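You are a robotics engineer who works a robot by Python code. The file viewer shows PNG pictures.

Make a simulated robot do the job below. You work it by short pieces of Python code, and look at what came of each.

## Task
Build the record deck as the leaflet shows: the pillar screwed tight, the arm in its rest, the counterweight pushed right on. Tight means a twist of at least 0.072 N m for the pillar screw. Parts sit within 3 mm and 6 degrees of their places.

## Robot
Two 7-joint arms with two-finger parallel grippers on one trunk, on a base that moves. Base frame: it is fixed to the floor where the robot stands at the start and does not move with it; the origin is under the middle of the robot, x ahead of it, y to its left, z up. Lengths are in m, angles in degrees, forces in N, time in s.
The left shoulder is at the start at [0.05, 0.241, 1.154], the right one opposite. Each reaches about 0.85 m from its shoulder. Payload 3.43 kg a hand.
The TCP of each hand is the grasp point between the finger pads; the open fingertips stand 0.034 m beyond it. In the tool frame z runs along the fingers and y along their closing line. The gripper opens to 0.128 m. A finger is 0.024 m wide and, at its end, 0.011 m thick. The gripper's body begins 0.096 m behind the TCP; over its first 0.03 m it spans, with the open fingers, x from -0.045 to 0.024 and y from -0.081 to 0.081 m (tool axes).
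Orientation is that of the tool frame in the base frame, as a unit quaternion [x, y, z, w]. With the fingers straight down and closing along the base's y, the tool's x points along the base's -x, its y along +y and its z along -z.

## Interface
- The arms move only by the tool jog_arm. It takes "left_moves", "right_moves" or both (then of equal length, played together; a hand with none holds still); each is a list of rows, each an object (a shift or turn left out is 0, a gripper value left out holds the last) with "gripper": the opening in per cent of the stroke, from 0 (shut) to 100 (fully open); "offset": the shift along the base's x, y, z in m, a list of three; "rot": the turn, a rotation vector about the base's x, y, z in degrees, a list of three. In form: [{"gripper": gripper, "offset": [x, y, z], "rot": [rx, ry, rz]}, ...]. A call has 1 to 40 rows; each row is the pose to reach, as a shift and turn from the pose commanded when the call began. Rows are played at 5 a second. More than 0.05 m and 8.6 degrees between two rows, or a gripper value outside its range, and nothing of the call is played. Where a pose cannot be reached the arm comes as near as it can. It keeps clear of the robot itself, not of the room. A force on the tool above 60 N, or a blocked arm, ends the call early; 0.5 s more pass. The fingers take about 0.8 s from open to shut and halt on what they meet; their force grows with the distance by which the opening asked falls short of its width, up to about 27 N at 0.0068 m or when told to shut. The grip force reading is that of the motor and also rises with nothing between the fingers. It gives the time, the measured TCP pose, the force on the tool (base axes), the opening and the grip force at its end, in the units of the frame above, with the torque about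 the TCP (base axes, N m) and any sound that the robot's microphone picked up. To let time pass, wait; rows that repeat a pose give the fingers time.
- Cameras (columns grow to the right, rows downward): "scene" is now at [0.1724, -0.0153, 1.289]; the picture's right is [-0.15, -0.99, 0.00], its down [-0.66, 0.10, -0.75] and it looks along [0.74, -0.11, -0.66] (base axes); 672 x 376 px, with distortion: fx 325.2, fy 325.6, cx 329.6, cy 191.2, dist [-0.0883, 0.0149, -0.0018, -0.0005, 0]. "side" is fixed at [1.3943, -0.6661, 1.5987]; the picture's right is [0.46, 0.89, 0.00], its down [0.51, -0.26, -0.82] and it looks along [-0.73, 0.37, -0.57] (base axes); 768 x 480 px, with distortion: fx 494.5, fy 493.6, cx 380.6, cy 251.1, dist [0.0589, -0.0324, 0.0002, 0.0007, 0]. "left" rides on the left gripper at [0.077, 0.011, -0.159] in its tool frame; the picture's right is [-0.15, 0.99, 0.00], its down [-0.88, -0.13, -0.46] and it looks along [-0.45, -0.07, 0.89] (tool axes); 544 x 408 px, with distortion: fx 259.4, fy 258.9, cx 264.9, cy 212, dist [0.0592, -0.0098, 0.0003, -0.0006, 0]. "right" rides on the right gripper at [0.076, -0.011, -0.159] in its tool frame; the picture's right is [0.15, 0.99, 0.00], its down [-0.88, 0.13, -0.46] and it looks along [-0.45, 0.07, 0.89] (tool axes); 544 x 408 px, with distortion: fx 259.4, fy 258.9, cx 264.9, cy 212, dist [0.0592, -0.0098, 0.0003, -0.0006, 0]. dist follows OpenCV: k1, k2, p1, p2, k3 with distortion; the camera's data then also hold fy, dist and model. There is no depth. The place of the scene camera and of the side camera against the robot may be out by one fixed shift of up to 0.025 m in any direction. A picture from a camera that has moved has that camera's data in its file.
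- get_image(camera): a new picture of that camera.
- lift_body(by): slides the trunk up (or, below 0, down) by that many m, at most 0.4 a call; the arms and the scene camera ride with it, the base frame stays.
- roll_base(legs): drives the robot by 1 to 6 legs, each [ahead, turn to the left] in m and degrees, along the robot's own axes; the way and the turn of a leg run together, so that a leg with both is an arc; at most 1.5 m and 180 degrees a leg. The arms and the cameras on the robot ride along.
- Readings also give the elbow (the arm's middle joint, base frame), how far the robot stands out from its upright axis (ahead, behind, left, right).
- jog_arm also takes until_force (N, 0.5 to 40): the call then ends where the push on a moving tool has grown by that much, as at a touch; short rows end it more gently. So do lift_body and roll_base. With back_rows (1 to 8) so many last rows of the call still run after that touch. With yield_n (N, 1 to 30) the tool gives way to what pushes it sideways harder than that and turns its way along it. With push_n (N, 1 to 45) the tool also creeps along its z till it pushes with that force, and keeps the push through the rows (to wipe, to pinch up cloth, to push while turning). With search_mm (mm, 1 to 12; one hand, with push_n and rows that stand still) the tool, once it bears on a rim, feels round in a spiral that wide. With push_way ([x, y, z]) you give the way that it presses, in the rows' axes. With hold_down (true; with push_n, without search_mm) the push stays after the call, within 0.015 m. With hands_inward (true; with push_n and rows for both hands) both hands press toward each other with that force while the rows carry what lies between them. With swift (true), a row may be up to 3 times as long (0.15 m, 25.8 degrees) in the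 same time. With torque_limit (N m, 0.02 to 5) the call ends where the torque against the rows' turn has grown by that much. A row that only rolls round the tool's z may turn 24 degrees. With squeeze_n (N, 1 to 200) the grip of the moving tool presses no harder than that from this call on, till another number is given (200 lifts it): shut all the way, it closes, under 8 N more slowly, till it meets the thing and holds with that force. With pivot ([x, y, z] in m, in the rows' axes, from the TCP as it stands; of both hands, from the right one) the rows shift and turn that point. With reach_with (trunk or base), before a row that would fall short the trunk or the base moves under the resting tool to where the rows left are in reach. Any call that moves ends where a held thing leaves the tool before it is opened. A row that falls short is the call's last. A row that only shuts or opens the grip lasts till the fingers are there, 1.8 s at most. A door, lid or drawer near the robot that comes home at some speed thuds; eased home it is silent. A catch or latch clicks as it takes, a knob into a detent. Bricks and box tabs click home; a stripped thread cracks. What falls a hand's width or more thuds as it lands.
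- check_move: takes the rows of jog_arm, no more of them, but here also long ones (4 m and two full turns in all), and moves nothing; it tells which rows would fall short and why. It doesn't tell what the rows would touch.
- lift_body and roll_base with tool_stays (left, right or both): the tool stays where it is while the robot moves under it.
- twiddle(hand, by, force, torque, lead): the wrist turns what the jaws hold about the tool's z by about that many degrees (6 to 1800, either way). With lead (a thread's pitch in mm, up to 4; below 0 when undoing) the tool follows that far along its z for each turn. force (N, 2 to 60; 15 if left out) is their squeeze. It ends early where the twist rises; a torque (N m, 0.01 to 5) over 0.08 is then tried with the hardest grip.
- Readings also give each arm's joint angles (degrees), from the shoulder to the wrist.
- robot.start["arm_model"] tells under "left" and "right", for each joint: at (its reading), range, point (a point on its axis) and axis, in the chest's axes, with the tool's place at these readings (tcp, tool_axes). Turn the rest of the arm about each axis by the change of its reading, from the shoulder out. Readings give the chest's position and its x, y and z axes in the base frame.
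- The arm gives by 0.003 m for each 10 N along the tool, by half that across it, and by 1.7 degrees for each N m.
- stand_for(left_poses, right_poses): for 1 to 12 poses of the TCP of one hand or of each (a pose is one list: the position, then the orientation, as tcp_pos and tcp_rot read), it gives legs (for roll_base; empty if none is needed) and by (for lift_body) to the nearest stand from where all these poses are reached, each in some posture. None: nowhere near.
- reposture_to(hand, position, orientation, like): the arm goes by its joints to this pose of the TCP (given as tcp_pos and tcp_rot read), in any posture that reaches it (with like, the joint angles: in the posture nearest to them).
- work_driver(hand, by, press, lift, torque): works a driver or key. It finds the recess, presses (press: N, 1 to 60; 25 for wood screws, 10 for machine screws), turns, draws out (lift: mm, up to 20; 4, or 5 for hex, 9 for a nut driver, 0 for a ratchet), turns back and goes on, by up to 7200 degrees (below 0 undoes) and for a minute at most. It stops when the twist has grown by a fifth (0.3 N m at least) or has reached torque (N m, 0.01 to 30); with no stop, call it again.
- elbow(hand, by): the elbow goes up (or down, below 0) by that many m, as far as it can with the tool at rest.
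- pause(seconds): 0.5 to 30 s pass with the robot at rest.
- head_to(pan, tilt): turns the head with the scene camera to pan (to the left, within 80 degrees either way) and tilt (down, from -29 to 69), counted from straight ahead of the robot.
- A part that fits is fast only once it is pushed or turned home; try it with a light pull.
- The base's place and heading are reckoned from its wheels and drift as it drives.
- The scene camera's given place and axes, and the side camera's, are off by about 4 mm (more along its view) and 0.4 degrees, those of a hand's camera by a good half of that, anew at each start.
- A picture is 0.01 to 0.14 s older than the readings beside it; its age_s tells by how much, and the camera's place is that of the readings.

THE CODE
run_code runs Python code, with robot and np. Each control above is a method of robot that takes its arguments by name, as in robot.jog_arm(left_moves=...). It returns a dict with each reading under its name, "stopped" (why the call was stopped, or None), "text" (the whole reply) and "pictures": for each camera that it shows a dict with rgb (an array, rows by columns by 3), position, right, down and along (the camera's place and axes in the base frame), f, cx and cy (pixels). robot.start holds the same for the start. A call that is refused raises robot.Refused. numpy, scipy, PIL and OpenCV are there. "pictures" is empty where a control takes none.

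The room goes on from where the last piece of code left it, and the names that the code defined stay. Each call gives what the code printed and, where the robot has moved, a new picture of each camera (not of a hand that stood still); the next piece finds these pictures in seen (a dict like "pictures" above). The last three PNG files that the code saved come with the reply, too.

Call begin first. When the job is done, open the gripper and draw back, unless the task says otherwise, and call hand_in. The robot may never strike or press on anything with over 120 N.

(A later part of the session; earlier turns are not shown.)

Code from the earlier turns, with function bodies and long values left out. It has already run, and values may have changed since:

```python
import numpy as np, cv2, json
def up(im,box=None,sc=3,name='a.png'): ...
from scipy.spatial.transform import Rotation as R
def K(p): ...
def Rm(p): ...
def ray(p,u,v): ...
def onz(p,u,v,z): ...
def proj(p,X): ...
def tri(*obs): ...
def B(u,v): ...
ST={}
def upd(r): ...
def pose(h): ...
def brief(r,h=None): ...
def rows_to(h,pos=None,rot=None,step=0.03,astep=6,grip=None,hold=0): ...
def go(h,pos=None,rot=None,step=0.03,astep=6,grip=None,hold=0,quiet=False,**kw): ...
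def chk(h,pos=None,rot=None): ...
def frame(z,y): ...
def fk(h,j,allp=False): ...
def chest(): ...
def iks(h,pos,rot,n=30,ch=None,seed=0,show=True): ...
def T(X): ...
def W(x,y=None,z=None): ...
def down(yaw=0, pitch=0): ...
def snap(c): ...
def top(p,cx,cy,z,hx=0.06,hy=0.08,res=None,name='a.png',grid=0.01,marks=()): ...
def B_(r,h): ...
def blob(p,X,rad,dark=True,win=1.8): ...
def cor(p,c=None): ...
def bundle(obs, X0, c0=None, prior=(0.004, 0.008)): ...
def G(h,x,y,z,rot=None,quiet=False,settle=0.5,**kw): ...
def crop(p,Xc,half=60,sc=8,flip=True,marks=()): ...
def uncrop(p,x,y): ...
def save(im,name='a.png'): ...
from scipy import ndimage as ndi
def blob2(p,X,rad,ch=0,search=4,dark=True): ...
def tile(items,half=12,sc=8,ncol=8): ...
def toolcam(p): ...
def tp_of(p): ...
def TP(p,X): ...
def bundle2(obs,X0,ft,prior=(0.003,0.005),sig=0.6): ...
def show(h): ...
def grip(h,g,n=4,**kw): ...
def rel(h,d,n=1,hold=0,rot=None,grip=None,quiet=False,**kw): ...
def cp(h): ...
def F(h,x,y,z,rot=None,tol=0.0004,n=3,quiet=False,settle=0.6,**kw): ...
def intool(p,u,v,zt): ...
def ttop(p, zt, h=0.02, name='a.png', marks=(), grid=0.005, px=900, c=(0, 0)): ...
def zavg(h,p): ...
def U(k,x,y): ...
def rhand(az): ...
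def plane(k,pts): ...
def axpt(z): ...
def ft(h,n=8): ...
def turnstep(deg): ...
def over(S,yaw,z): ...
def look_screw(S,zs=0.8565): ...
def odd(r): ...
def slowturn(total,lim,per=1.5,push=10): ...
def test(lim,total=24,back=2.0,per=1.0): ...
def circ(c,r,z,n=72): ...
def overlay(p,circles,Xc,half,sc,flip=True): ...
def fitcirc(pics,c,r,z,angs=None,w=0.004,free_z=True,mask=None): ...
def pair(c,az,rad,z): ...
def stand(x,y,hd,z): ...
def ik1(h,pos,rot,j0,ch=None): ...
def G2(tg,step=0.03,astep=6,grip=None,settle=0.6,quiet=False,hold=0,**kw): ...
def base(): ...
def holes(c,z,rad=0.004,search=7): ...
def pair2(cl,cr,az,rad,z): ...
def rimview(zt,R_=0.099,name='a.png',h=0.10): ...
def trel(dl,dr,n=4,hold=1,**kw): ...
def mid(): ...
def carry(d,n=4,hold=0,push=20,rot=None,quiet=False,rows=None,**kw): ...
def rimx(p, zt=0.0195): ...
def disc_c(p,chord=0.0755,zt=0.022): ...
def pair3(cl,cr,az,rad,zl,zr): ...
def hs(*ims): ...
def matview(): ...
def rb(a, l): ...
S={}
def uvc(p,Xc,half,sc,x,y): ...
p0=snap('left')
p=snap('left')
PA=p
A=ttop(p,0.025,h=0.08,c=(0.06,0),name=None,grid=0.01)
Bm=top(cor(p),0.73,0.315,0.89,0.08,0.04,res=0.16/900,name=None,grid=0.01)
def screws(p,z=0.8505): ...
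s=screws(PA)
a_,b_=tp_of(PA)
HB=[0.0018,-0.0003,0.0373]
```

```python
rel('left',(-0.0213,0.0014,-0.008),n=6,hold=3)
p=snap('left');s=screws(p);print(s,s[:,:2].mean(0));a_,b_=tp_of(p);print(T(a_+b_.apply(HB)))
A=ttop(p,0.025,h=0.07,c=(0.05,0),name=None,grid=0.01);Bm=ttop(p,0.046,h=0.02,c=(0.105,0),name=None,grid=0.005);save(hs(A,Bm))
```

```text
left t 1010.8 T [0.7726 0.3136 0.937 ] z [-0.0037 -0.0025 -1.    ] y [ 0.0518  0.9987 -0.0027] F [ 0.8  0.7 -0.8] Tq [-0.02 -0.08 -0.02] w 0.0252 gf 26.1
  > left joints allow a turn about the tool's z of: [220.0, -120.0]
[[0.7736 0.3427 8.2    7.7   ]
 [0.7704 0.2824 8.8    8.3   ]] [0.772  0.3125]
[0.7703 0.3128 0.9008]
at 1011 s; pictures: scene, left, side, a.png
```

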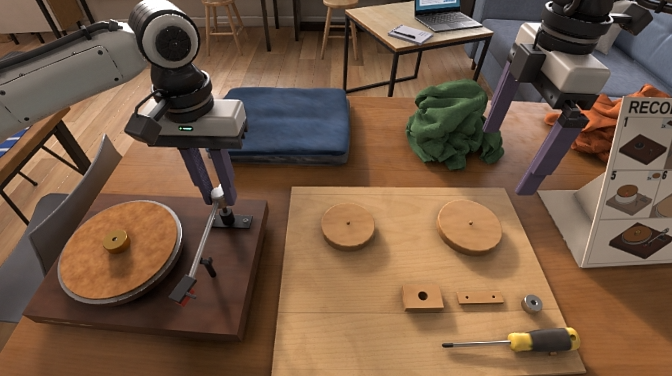

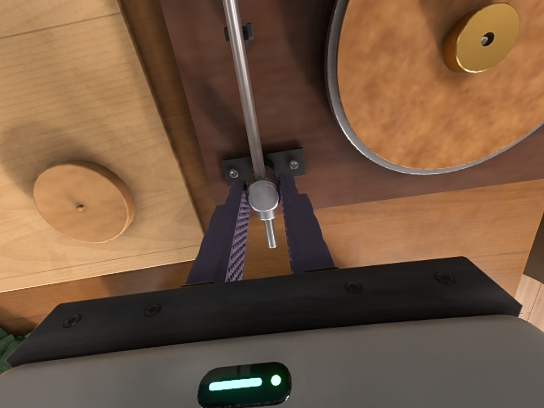

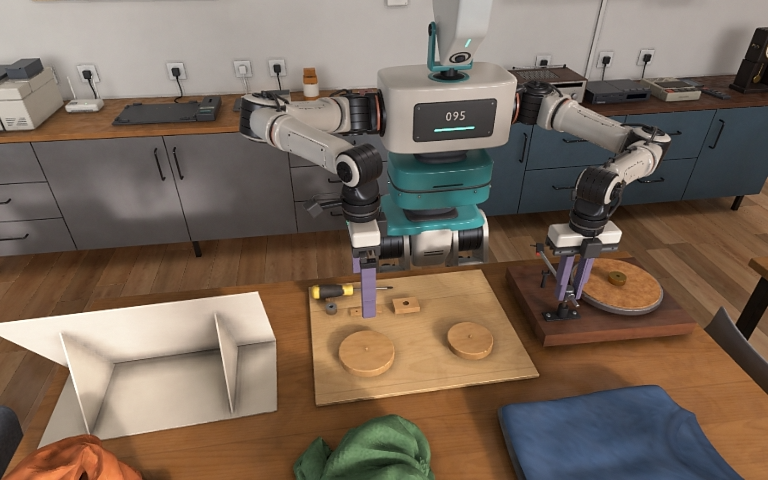

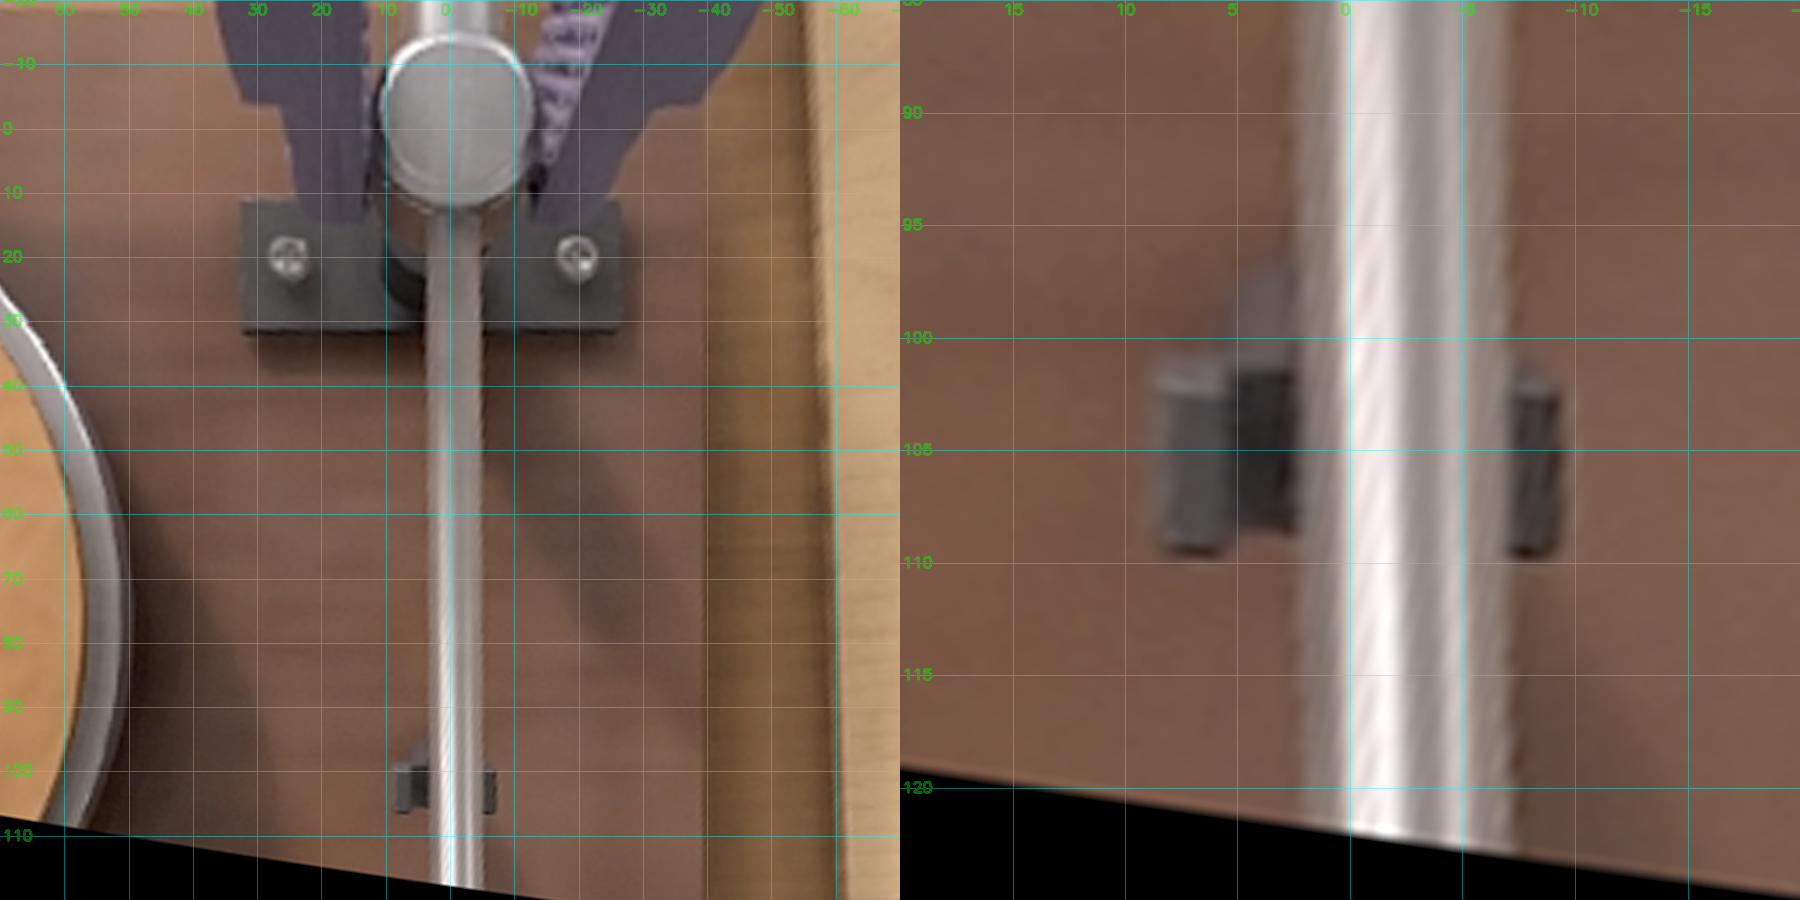

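```python
rel('left',(0.0012,0,-0.004),n=3,hold=3,quiet=True)
p=snap('left');s=screws(p);print(s[:,:2].mean(0));a_,b_=tp_of(p);print(T(a_+b_.apply(HB)))
rel('left',(0,0,-0.012),n=12,hold=2,until_force=3)
print(ft('left',2))
p=snap('left');s=screws(p);print(s[:,:2].mean(0));a_,b_=tp_of(p);print(T(a_+b_.apply(HB)))
A=ttop(p,0.025,h=0.07,c=(0.05,0),name='a.png',grid=0.01)
```

```text
[0.7718 0.3131]
[0.7716 0.3136 0.8956]
left t 1014.1 T [0.7749 0.3128 0.9286] z [-0.0037 -0.0025 -1.    ] y [ 0.0518  0.9987 -0.0027] F [-0.5 -1.2 -1.3] Tq [-0.06 -0.05  0.02] w 0.0252 gf 26.1
STOPPED stopped in row 8 (left hand): the force on the tool changed by as much as was asked; the commanded pose now lies on the row's line, as far along as the tool got
  > left joints allow a turn about the tool's z of: [220.0, -120.0]
  > stopped in row 8 (left hand): the force on the tool changed by as much as was asked; the commanded pose now lies on the row's line, as far along as the tool got
(array([ 0.5108, -0.9389,  0.05  ]), array([-0.0202, -0.101 ,  0.005 ]))
[0.7727 0.3113]
[0.7727 0.3118 0.8908]
at 1015 s; pictures: scene, left, side, a.png
```

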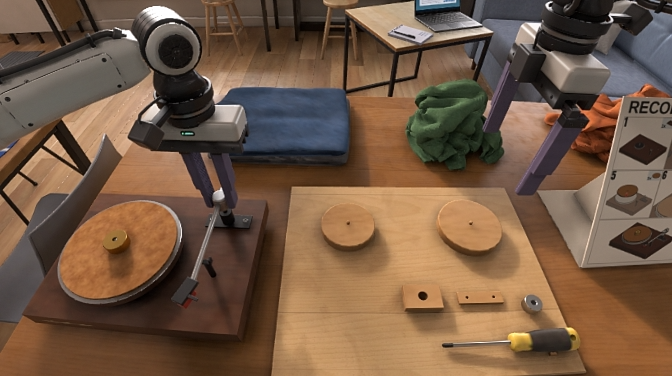

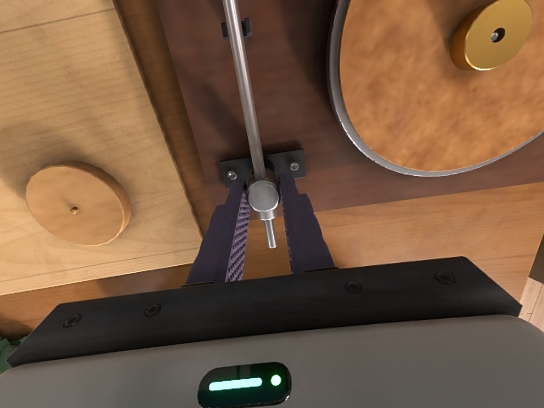

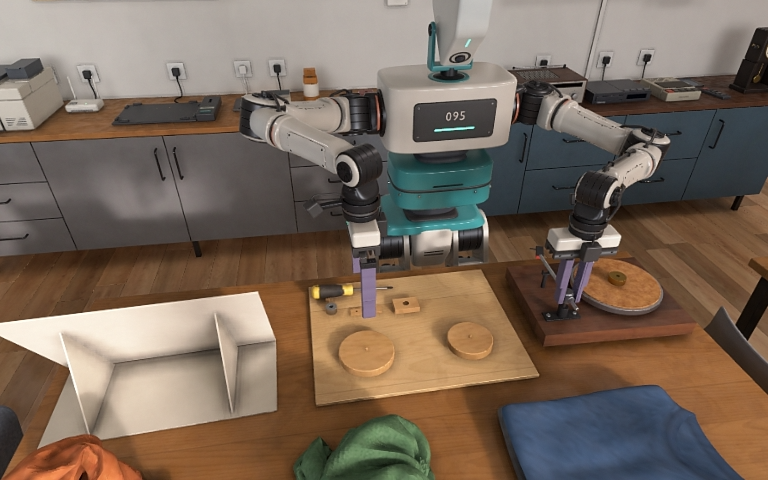

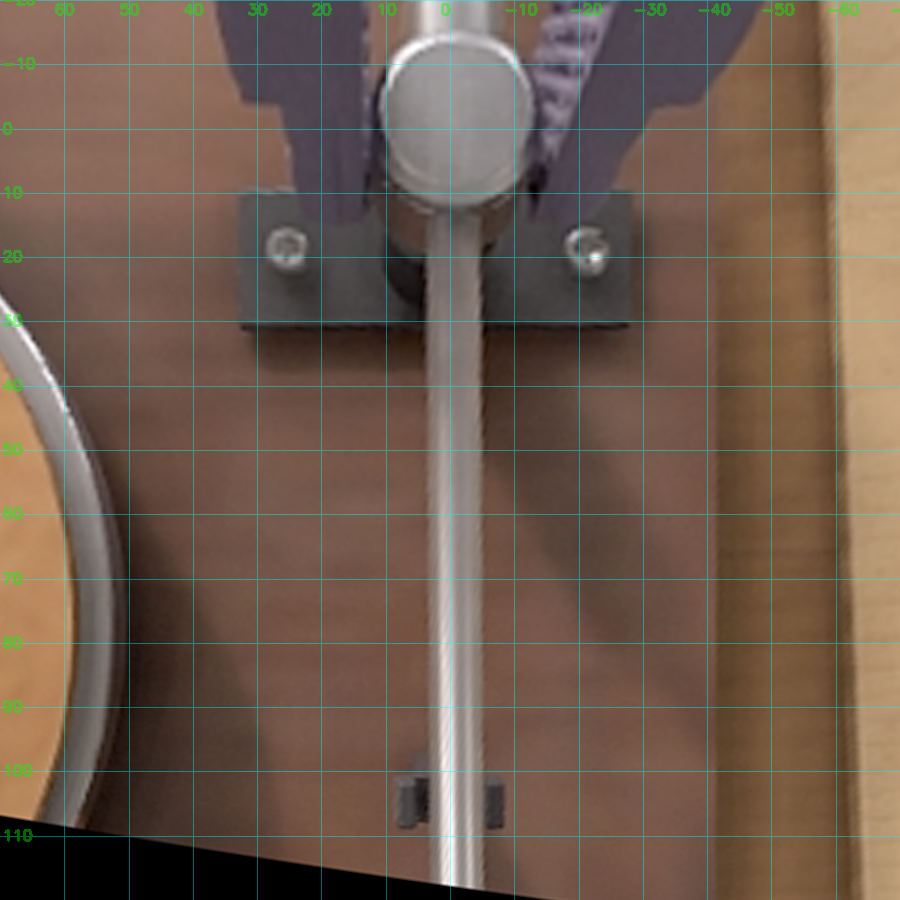

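```python
rel('left',(0.0002,-0.0005,0),n=2,hold=2,quiet=True)
rel('left',(0,0,-0.006),n=10,hold=2,until_force=5)
print(ft('left',3))
p=snap('left');s=screws(p);print(s[:,:2].mean(0));a_,b_=tp_of(p);print(T(a_+b_.apply(HB)))
```

```text
left t 1018.7 T [0.7746 0.3121 0.9214] z [-0.0037 -0.0025 -1.    ] y [ 0.0518  0.9987 -0.0027] F [ 0.5 -0.5 -2.2] Tq [ 0.01 -0.07  0.02] w 0.0252 gf 26.4
  > left joints allow a turn about the tool's z of: [220.0, -120.0]
(array([-0.3467,  0.0989, -0.9333]), array([-0.0178, -0.0757,  0.0067]))
[0.7723 0.3119]
[0.7725 0.3119 0.8844]
at 1020 s; pictures: scene, left, side
```

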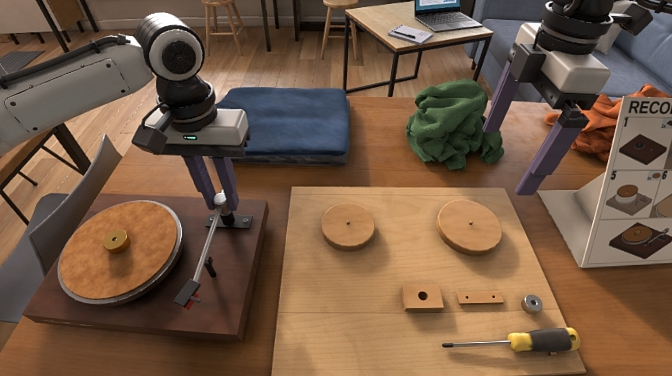

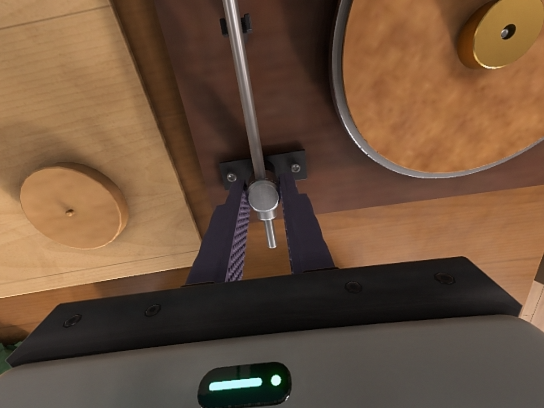

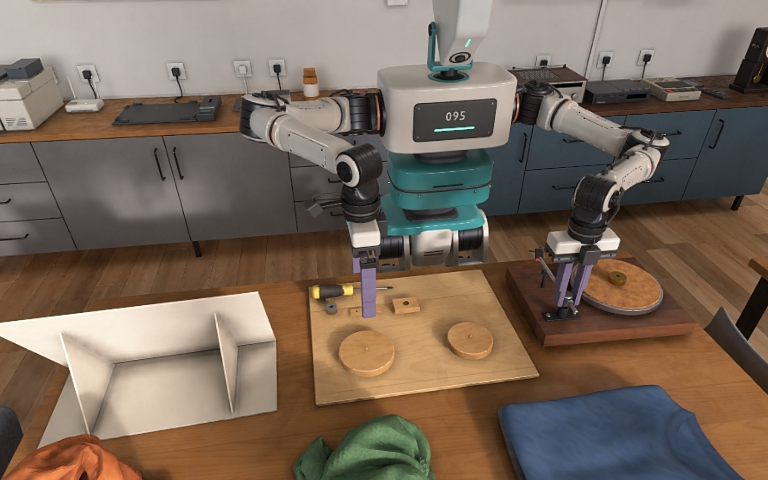

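```python
rel('left',(0,0,-0.016),n=20,hold=2,until_force=4)
print(ft('left',3))
p=snap('left');s=screws(p);print(s[:,:2].mean(0));a_,b_=tp_of(p);print(T(a_+b_.apply(HB)))
A=ttop(p,0.025,h=0.07,c=(0.05,0),name=None,grid=0.01);Bm=ttop(p,0.022,h=0.02,c=(0.105,0),name=None,grid=0.005);save(hs(A,Bm))
```

```text
left t 1023.9 T [0.7747 0.3127 0.9126] z [-0.0037 -0.0025 -1.    ] y [ 0.0518  0.9987 -0.0027] F [-0.4 -0.8  0.5] Tq [ 0.01 -0.04  0.01] w 0.0252 gf 27.4
STOPPED stopped in row 16 (left hand): the force on the tool changed by as much as was asked; the commanded pose now lies on the row's line, as far along as the tool got
  > left joints allow a turn about the tool's z of: [220.0, -120.0]
  > stopped in row 16 (left hand): the force on the tool changed by as much as was asked; the commanded pose now lies on the row's line, as far along as the tool got
(array([-0.6827, -1.5838,  0.1   ]), array([-0.0501, -0.0511,  0.0067]))
[0.7726 0.3108]
[0.7732 0.3113 0.8739]
at 1025 s; pictures: scene, left, side, a.png
```

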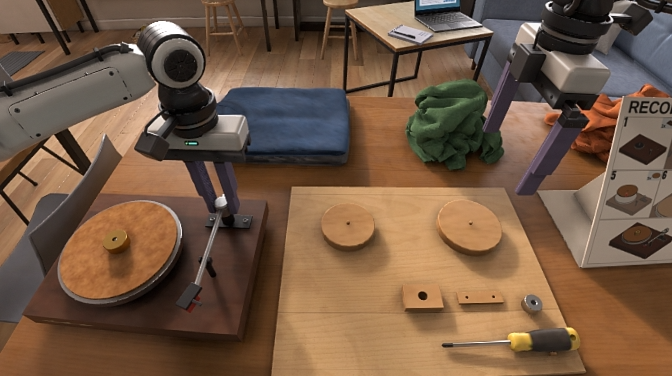

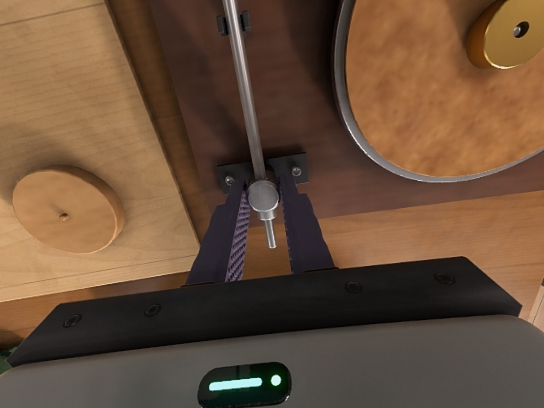

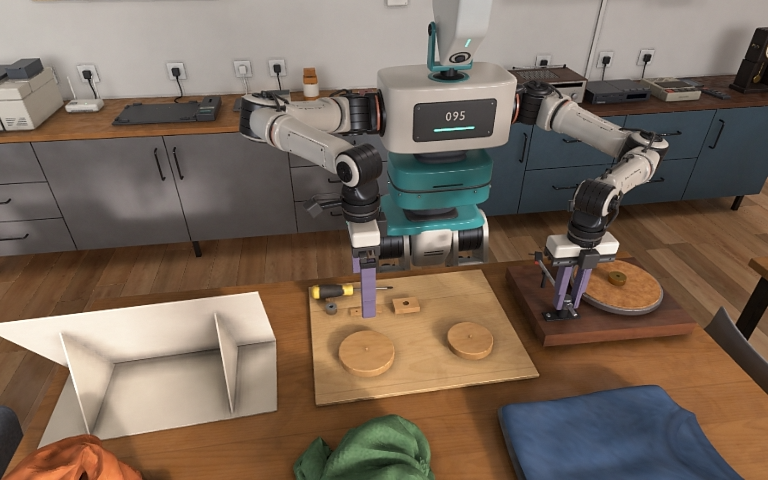

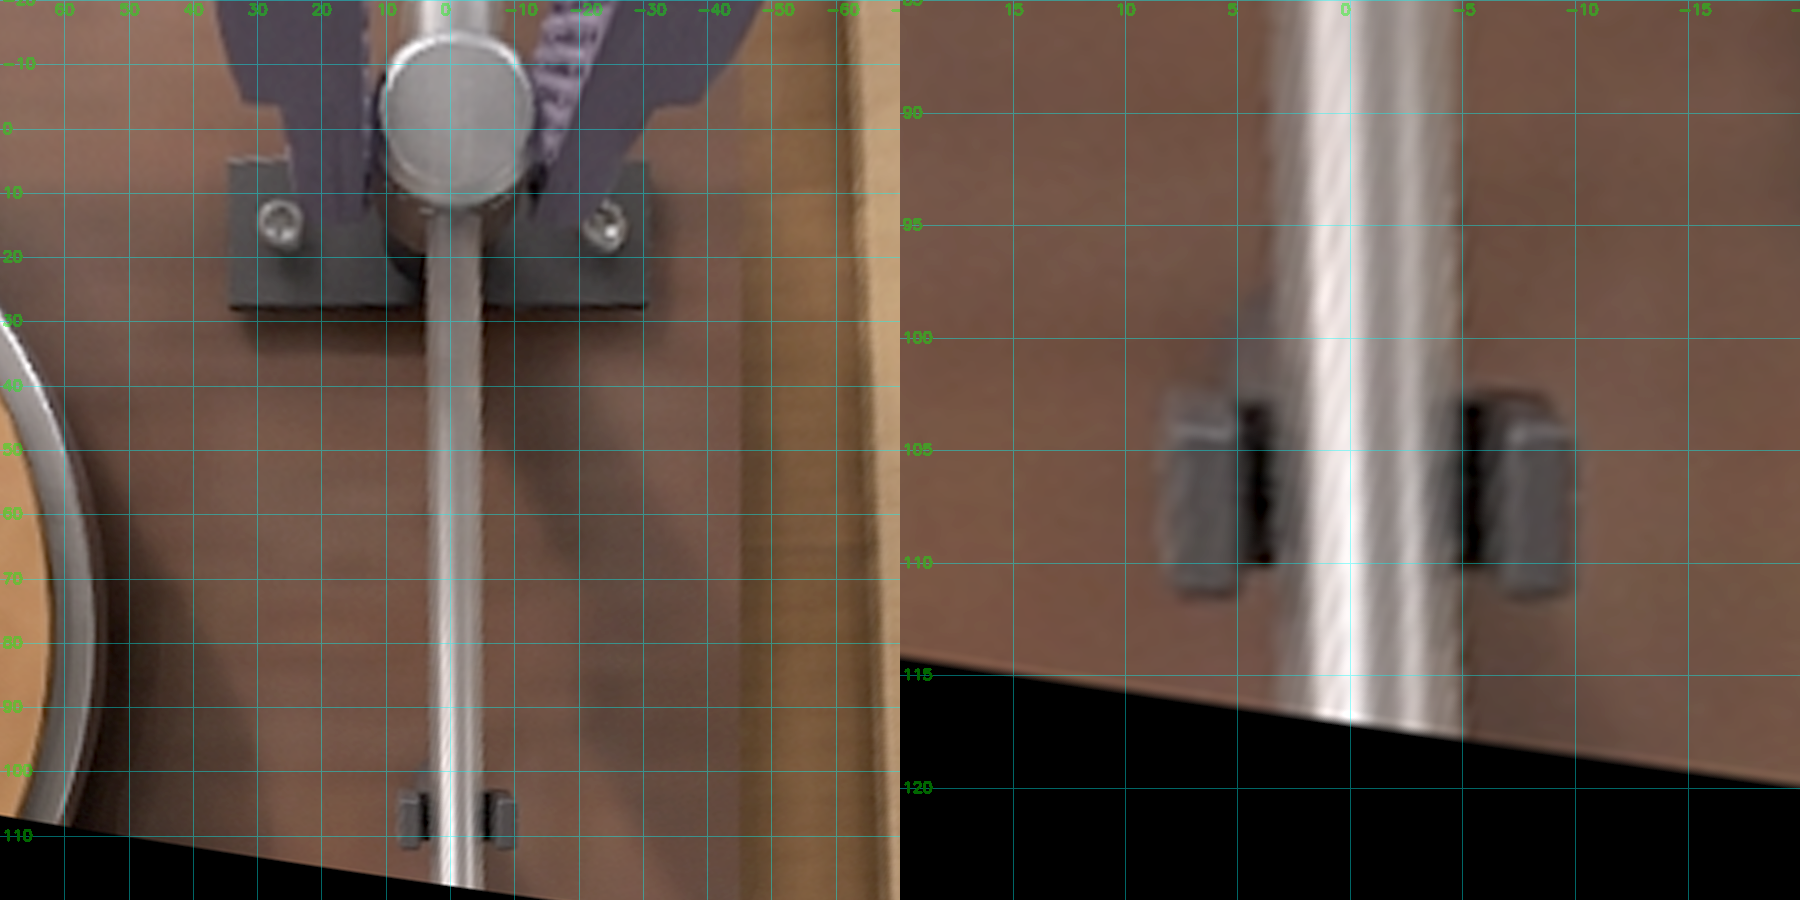

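```python
rel('left',(0,-0.0003,-0.004),n=6,hold=2,until_force=7)
print(ft('left',2))
grip('left',33,n=4)
pz=snap('left')
rel('left',(0,0,0.035),n=5,hold=2,quiet=True)
SB={}
G('left',0.81,0.31,0.955,down(-2.8),grip=100);SB['a']=snap('left')
G('left',0.875,0.31,0.955,down(-2.8));SB['b']=snap('left')
save(hs(*[top(cor(SB[k]),0.79,0.311,0.886,0.045,0.03,res=0.09/900,name=None,grid=0.005) for k in 'ab'],top(cor(pz),0.79,0.311,0.886,0.045,0.03,res=0.09/900,name=None,grid=0.005)))
```

```text
left t 1027.5 T [0.7743 0.313  0.9125] z [-0.0025  0.0037 -1.    ] y [0.0518 0.9987 0.0036] F [-0.6  0.   0. ] Tq [-0.01 -0.06  0.03] w 0.0252 gf 26.2
STOPPED stopped in row 8 (left hand): the force on the tool changed by as much as was asked; the commanded pose now lies on the row's line, as far along as the tool got
  > left joints allow a turn about the tool's z of: [220.0, -120.0]
  > stopped in row 8 (left hand): the force on the tool changed by as much as was asked; the commanded pose now lies on the row's line, as far along as the tool got
(array([-0.5007, -0.8955,  0.55  ]), array([-0.007, -0.06 ,  0.01 ]))
left t 1029.8 T [0.7743 0.313  0.9125] z [-0.0025  0.0037 -1.    ] y [0.0518 0.9987 0.0036] F [0.6 0.2 0.3] Tq [-0.02  0.02 -0.02] w 0.0423 gf 0.0
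  > left joints allow a turn about the tool's z of: [220.0, -120.0]
left t 1033.1 T [0.8116 0.3118 0.955 ] z [ 0.0025 -0.0037 -1.    ] y [ 0.0479  0.9988 -0.0036] F [0.2 0.1 1.2] Tq [ 0.01 -0.02  0.01] w 0.128 gf 0.0
left t 1034.6 T [0.8728 0.308  0.9568] z [ 0.0025 -0.0037 -1.    ] y [ 0.0498  0.9988 -0.0036] F [-0.4 -0.4  0.4] Tq [-0.02  0.    0.02] w 0.128 gf 0.0
at 1035 s; pictures: scene, left, side, a.png
```

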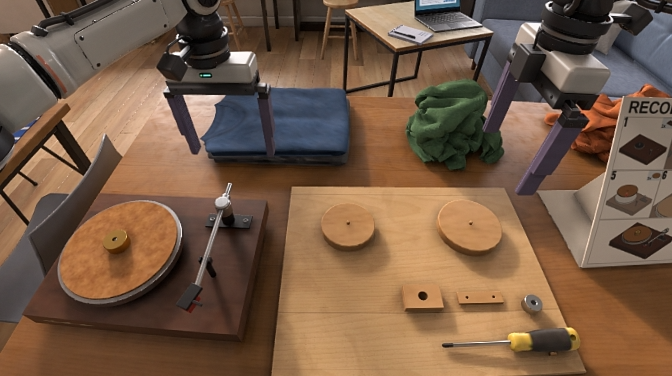

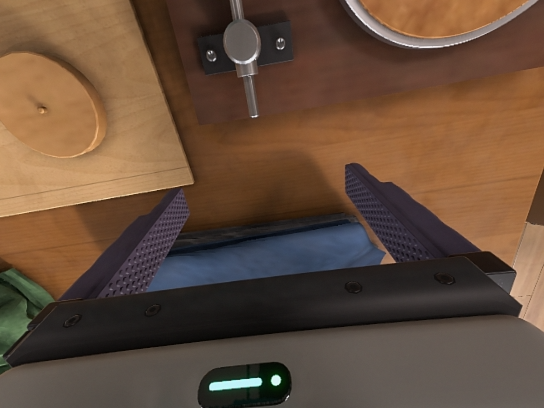

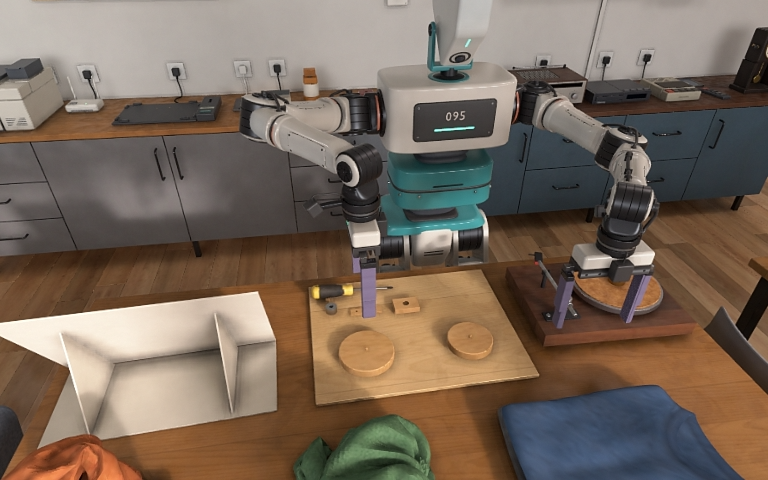

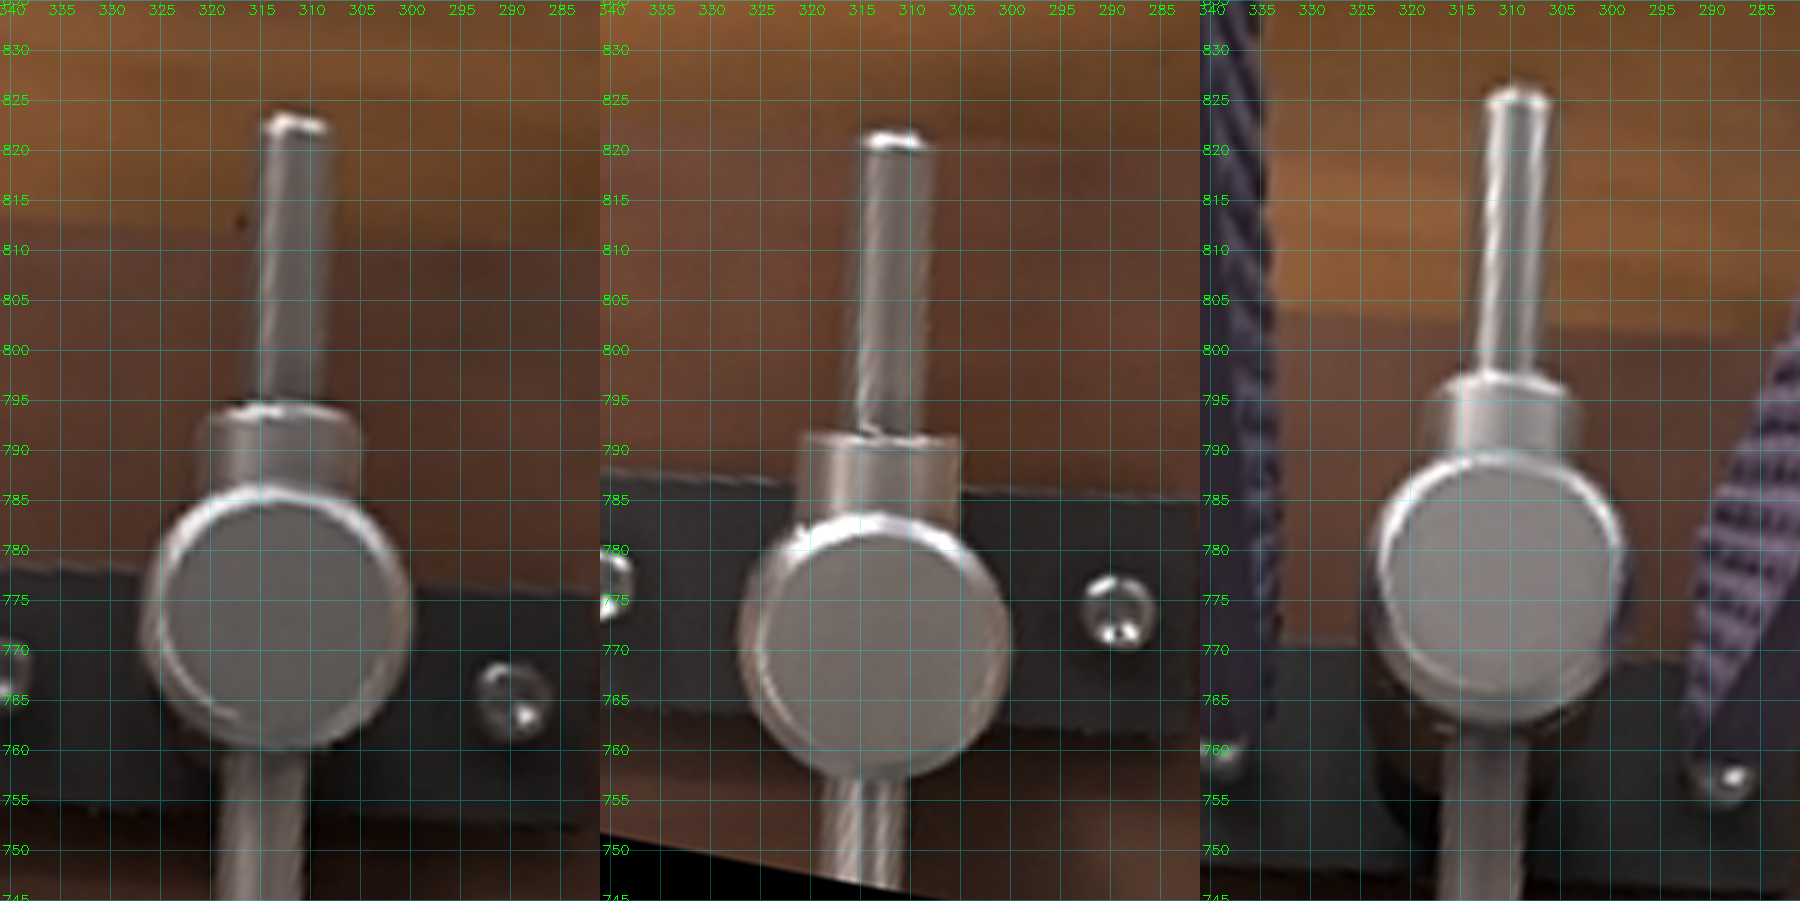

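```python
G('left',0.72,0.42,1.03,down(-20),quiet=True)
G('right',0.70,-0.13,1.0,down(-210),quiet=True)
G('right',0.66,-0.15,0.98,down(-150),quiet=True)
CW={}
G('right',0.626,-0.15,0.93,down(-90));CW['a']=snap('right')
G('right',0.626,-0.23,0.90,down(-90));CW['b']=snap('right')
print(np.round(ST['right_joint angles']))
save(hs(*[top(cor(CW[k]),0.61,-0.185,0.824,0.07,0.07,res=0.14/900,name=None,grid=0.01) for k in 'ab']))
save(hs(*[crop(CW[k],W(0.626,-0.192,0.82),30,12) for k in 'ab']),'b.png')
```

```text
right t 1046.5 T [ 0.6267 -0.1504  0.9292] z [ 0.0056  0.0009 -1.    ] y [1.     0.0018 0.0056] F [ 0.4 -0.4  0.4] Tq [ 0.03 -0.   -0.02] w 0.128 gf 0.0
right t 1048.1 T [ 0.627  -0.2308  0.8986] z [-0.0016  0.0012 -1.    ] y [ 1.     -0.0037 -0.0016] F [-0.4 -0.  -0.4] Tq [0. 0. 0.] w 0.128 gf 0.2
[ 100.   80. -107.  118.  -92.   82.  -53.]
at 1048 s; pictures: scene, right, left, side, a.png, b.png
```

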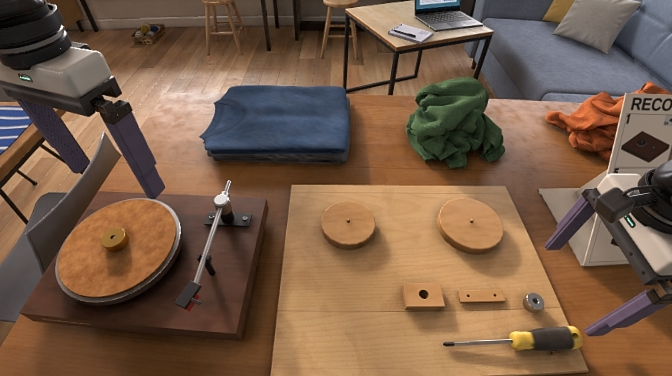

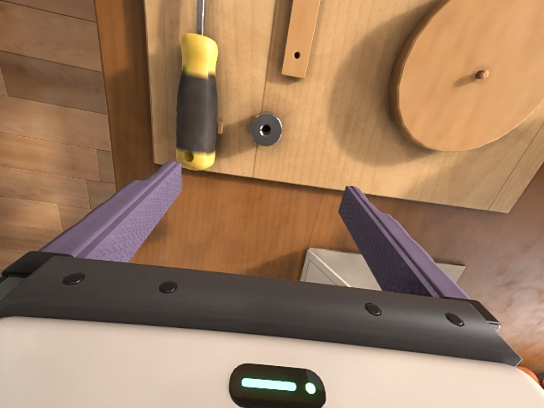

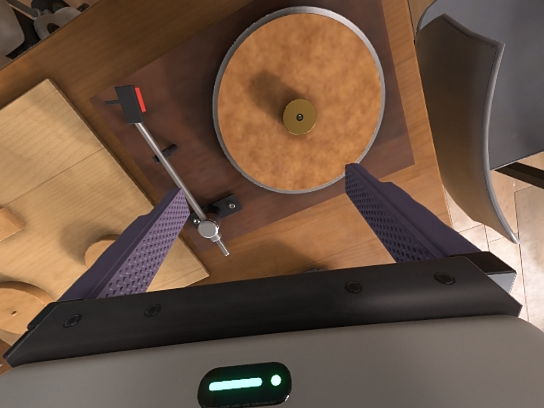

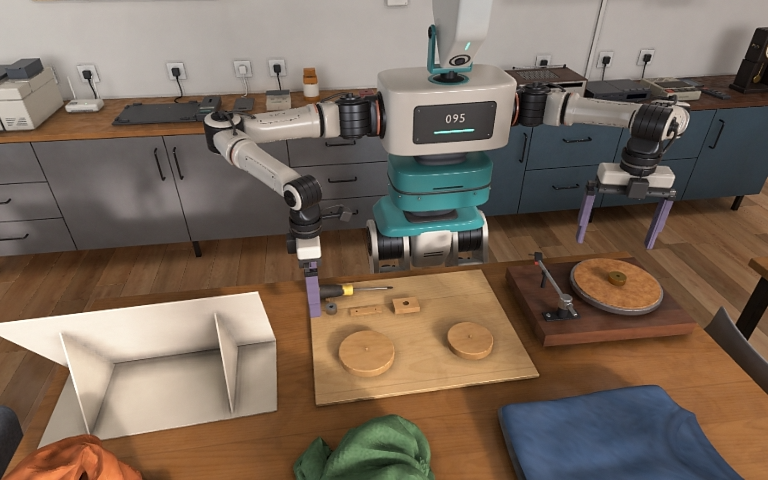

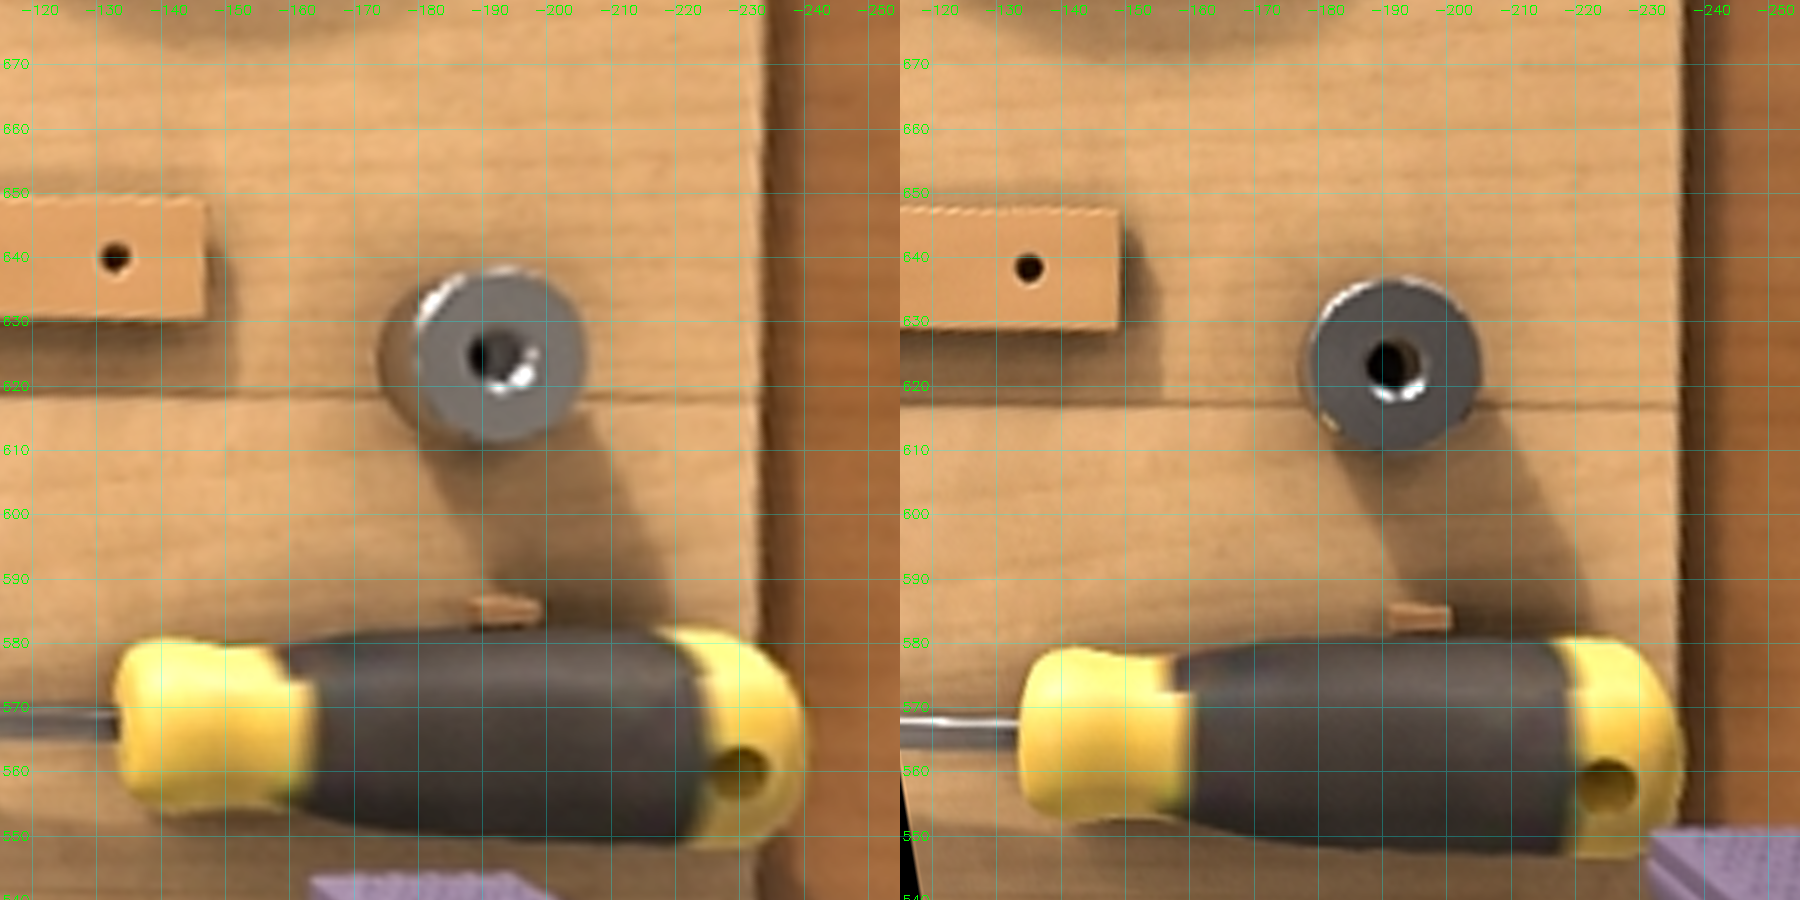

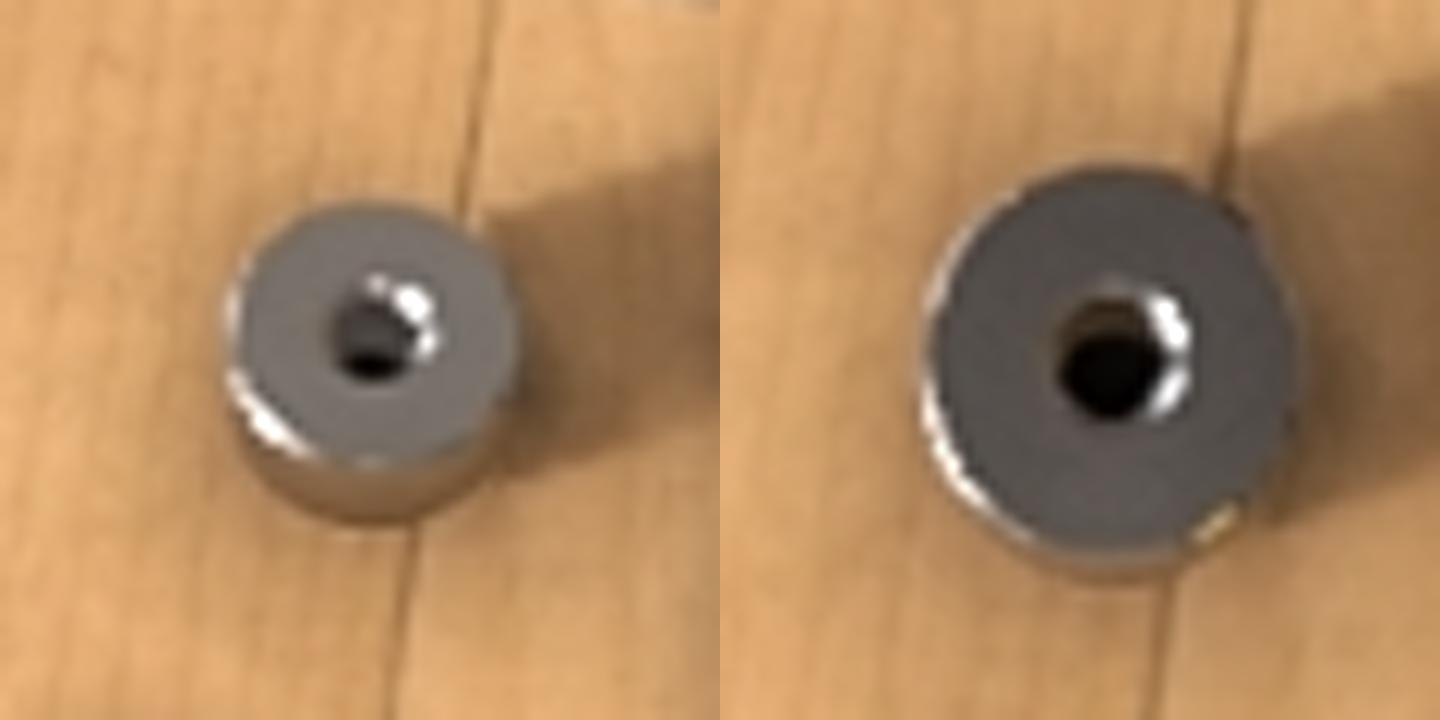

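```python
EL=35
def pick_rot(psi): return down(180+psi,-(90-EL))
def pick_pos(psi,c=(0.624,-0.192),h=0.0195,zc=0.810):
    e=np.radians(EL);z=zc+0.034*np.sin(e)+0.012*np.cos(e)
    return np.array([c[0]-h*np.cos(np.radians(psi)),c[1]-h*np.sin(np.radians(psi)),z])
e=np.radians(EL);print('corner h',0.034*np.cos(e)-0.012*np.sin(e))
print(chest())
for psi in (90,70,45,20):
    Rr=pick_rot(psi);print(psi,pick_pos(psi),T(Rr.apply([0,0,1])),T(Rr.apply([1,0,0])))
    iks('right',W(*pick_pos(psi)),Rr,n=12)
for hd in (0,15,28):
    print('place hd',hd);x,y,_=base();c,C=chest()
    iks('right',W(0.80,0.311,0.91),down(-2.8,EL),n=12,ch=(c,R.from_rotvec([0,0,hd],degrees=True).as_matrix()@C))
```

```text
corner h 0.020968252269613172
(array([0.2926, 0.0627, 1.1699]), array([[ 0.9513,  0.3083,  0.    ],
       [-0.3083,  0.9513,  0.    ],
       [ 0.    ,  0.    ,  1.    ]]))
90 [ 0.624  -0.2115  0.8393] [-0.      0.8192 -0.5736] [-0.      0.5736  0.8192]
  margin 40 [  26.   78.  -51.   83.  -40.   75. -110.] elbow [ 0.22 -0.48  1.11]
  margin 30 [  3.  67. -13.  83. 123. -85.  79.] elbow [ 0.2  -0.46  1.05]
  margin 13 [  95.   15.  134.   83. -104. -101.   -0.] elbow [ 0.52 -0.36  1.18]
70 [ 0.6173 -0.2103  0.8393] [ 0.2802  0.7698 -0.5736] [0.1962 0.539  0.8192]
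  margin 46 [  17.   92.  -57.   98.  -19.   49. -115.] elbow [ 0.18 -0.48  1.17]
  margin 39 [-27.  60.  17.  98. -63.  71. -86.] elbow [ 0.13 -0.42  1.03]
  margin 10 [100.  18. 137.  98. -95. -95.   0.] elbow [ 0.51 -0.38  1.2 ]
45 [ 0.6102 -0.2058  0.8393] [ 0.5792  0.5792 -0.5736] [0.4056 0.4056 0.8192]
  margin 28 [  49.  101.  -98.  116.    6.   21. -128.] elbow [ 0.14 -0.47  1.19]
  margin 28 [-32.  31.  35. 116. -90.  70. -63.] elbow [ 0.1  -0.31  0.94]
  margin 0 [  85.    3.  127.  116.  120.  115. -172.] elbow [ 0.55 -0.31  1.13]
20 [ 0.6057 -0.1987  0.8393] [ 0.7698  0.2802 -0.5736] [0.539  0.1962 0.8192]
  margin 12 [ -28.    3.   40.  132. -118.   72.  -48.] elbow [ 0.13 -0.17  0.89]
  margin 12 [ 28. 101. -88. 132. -61. -26. -50.] elbow [ 0.15 -0.47  1.21]
  margin 12 [ 12. 102. -73. 132. -63. -29. -46.] elbow [ 0.17 -0.47  1.22]
  margin 10 [155.  72. 137. 132. 114.  39. 143.] elbow [ 0.22 -0.48  1.24]
  margin 0 [  93.    6.  141.  132.  137.  107. -172.] elbow [ 0.54 -0.32  1.17]
place hd 0
  margin 4 [ 80. -19. -91.  60.  46. -83.  86.] elbow [ 0.57 -0.16  1.12]
  margin 3 [  88.  -20. -101.   61. -122.   77.  -90.] elbow [ 0.57 -0.15  1.16]
place hd 15
  margin 24 [ 87.   1. -98.  80.  54. -87. 101.] elbow [ 0.64 -0.18  1.15]
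  margin 22 [  94.   -1. -108.   80. -118.   80.  -75.] elbow [ 0.64 -0.17  1.19]
  margin 11 [  58.   -4.  -61.   80.   14. -104.   75.] elbow [ 0.6  -0.15  1.01]
place hd 28
  margin 33 [  99.   16. -113.   95. -117.   82.  -65.] elbow [ 0.69 -0.18  1.21]
  margin 26 [  91.   18. -104.   95.   57.  -89.  112.] elbow [ 0.69 -0.19  1.17]
  margin 8 [  65.   17.  -71.   95.   31. -107.   93.] elbow [ 0.67 -0.19  1.05]
at 1048 s; pictures: none, as the robot has not moved
```

```python
print(T(onz(cor(CW['b']),308,250,0.80)))
G('right',0.62,-0.21,0.93,down(-92),grip=30,quiet=True)
pp=pick_pos(88)
G('right',pp[0],pp[1],pp[2]+0.06,pick_rot(88),astep=4)
print(np.round(ST['right_joint angles']),T(ST['right_elbow']))
p=snap('right');CW['c']=p
save(hs(top(cor(p),0.624,-0.192,0.826,0.03,0.03,res=0.06/800,name=None,grid=0.005),top(cor(p),0.624,-0.192,0.808,0.03,0.03,res=0.06/800,name=None,grid=0.005)))
```

```text
[ 0.6944 -0.3266  0.8   ]
right t 1054.1 T [ 0.6239 -0.2085  0.8981] z [ 0.0318  0.8204 -0.5709] y [ 0.9993 -0.0364  0.0033] F [-0.5  0.6  0.1] Tq [-0.    0.04  0.01] w 0.0386 gf 0.0
[  84.   87. -110.   90.  -31.   71. -109.] [ 0.3407 -0.4012  1.1635]
at 1054 s; pictures: scene, right, side, a.png
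```

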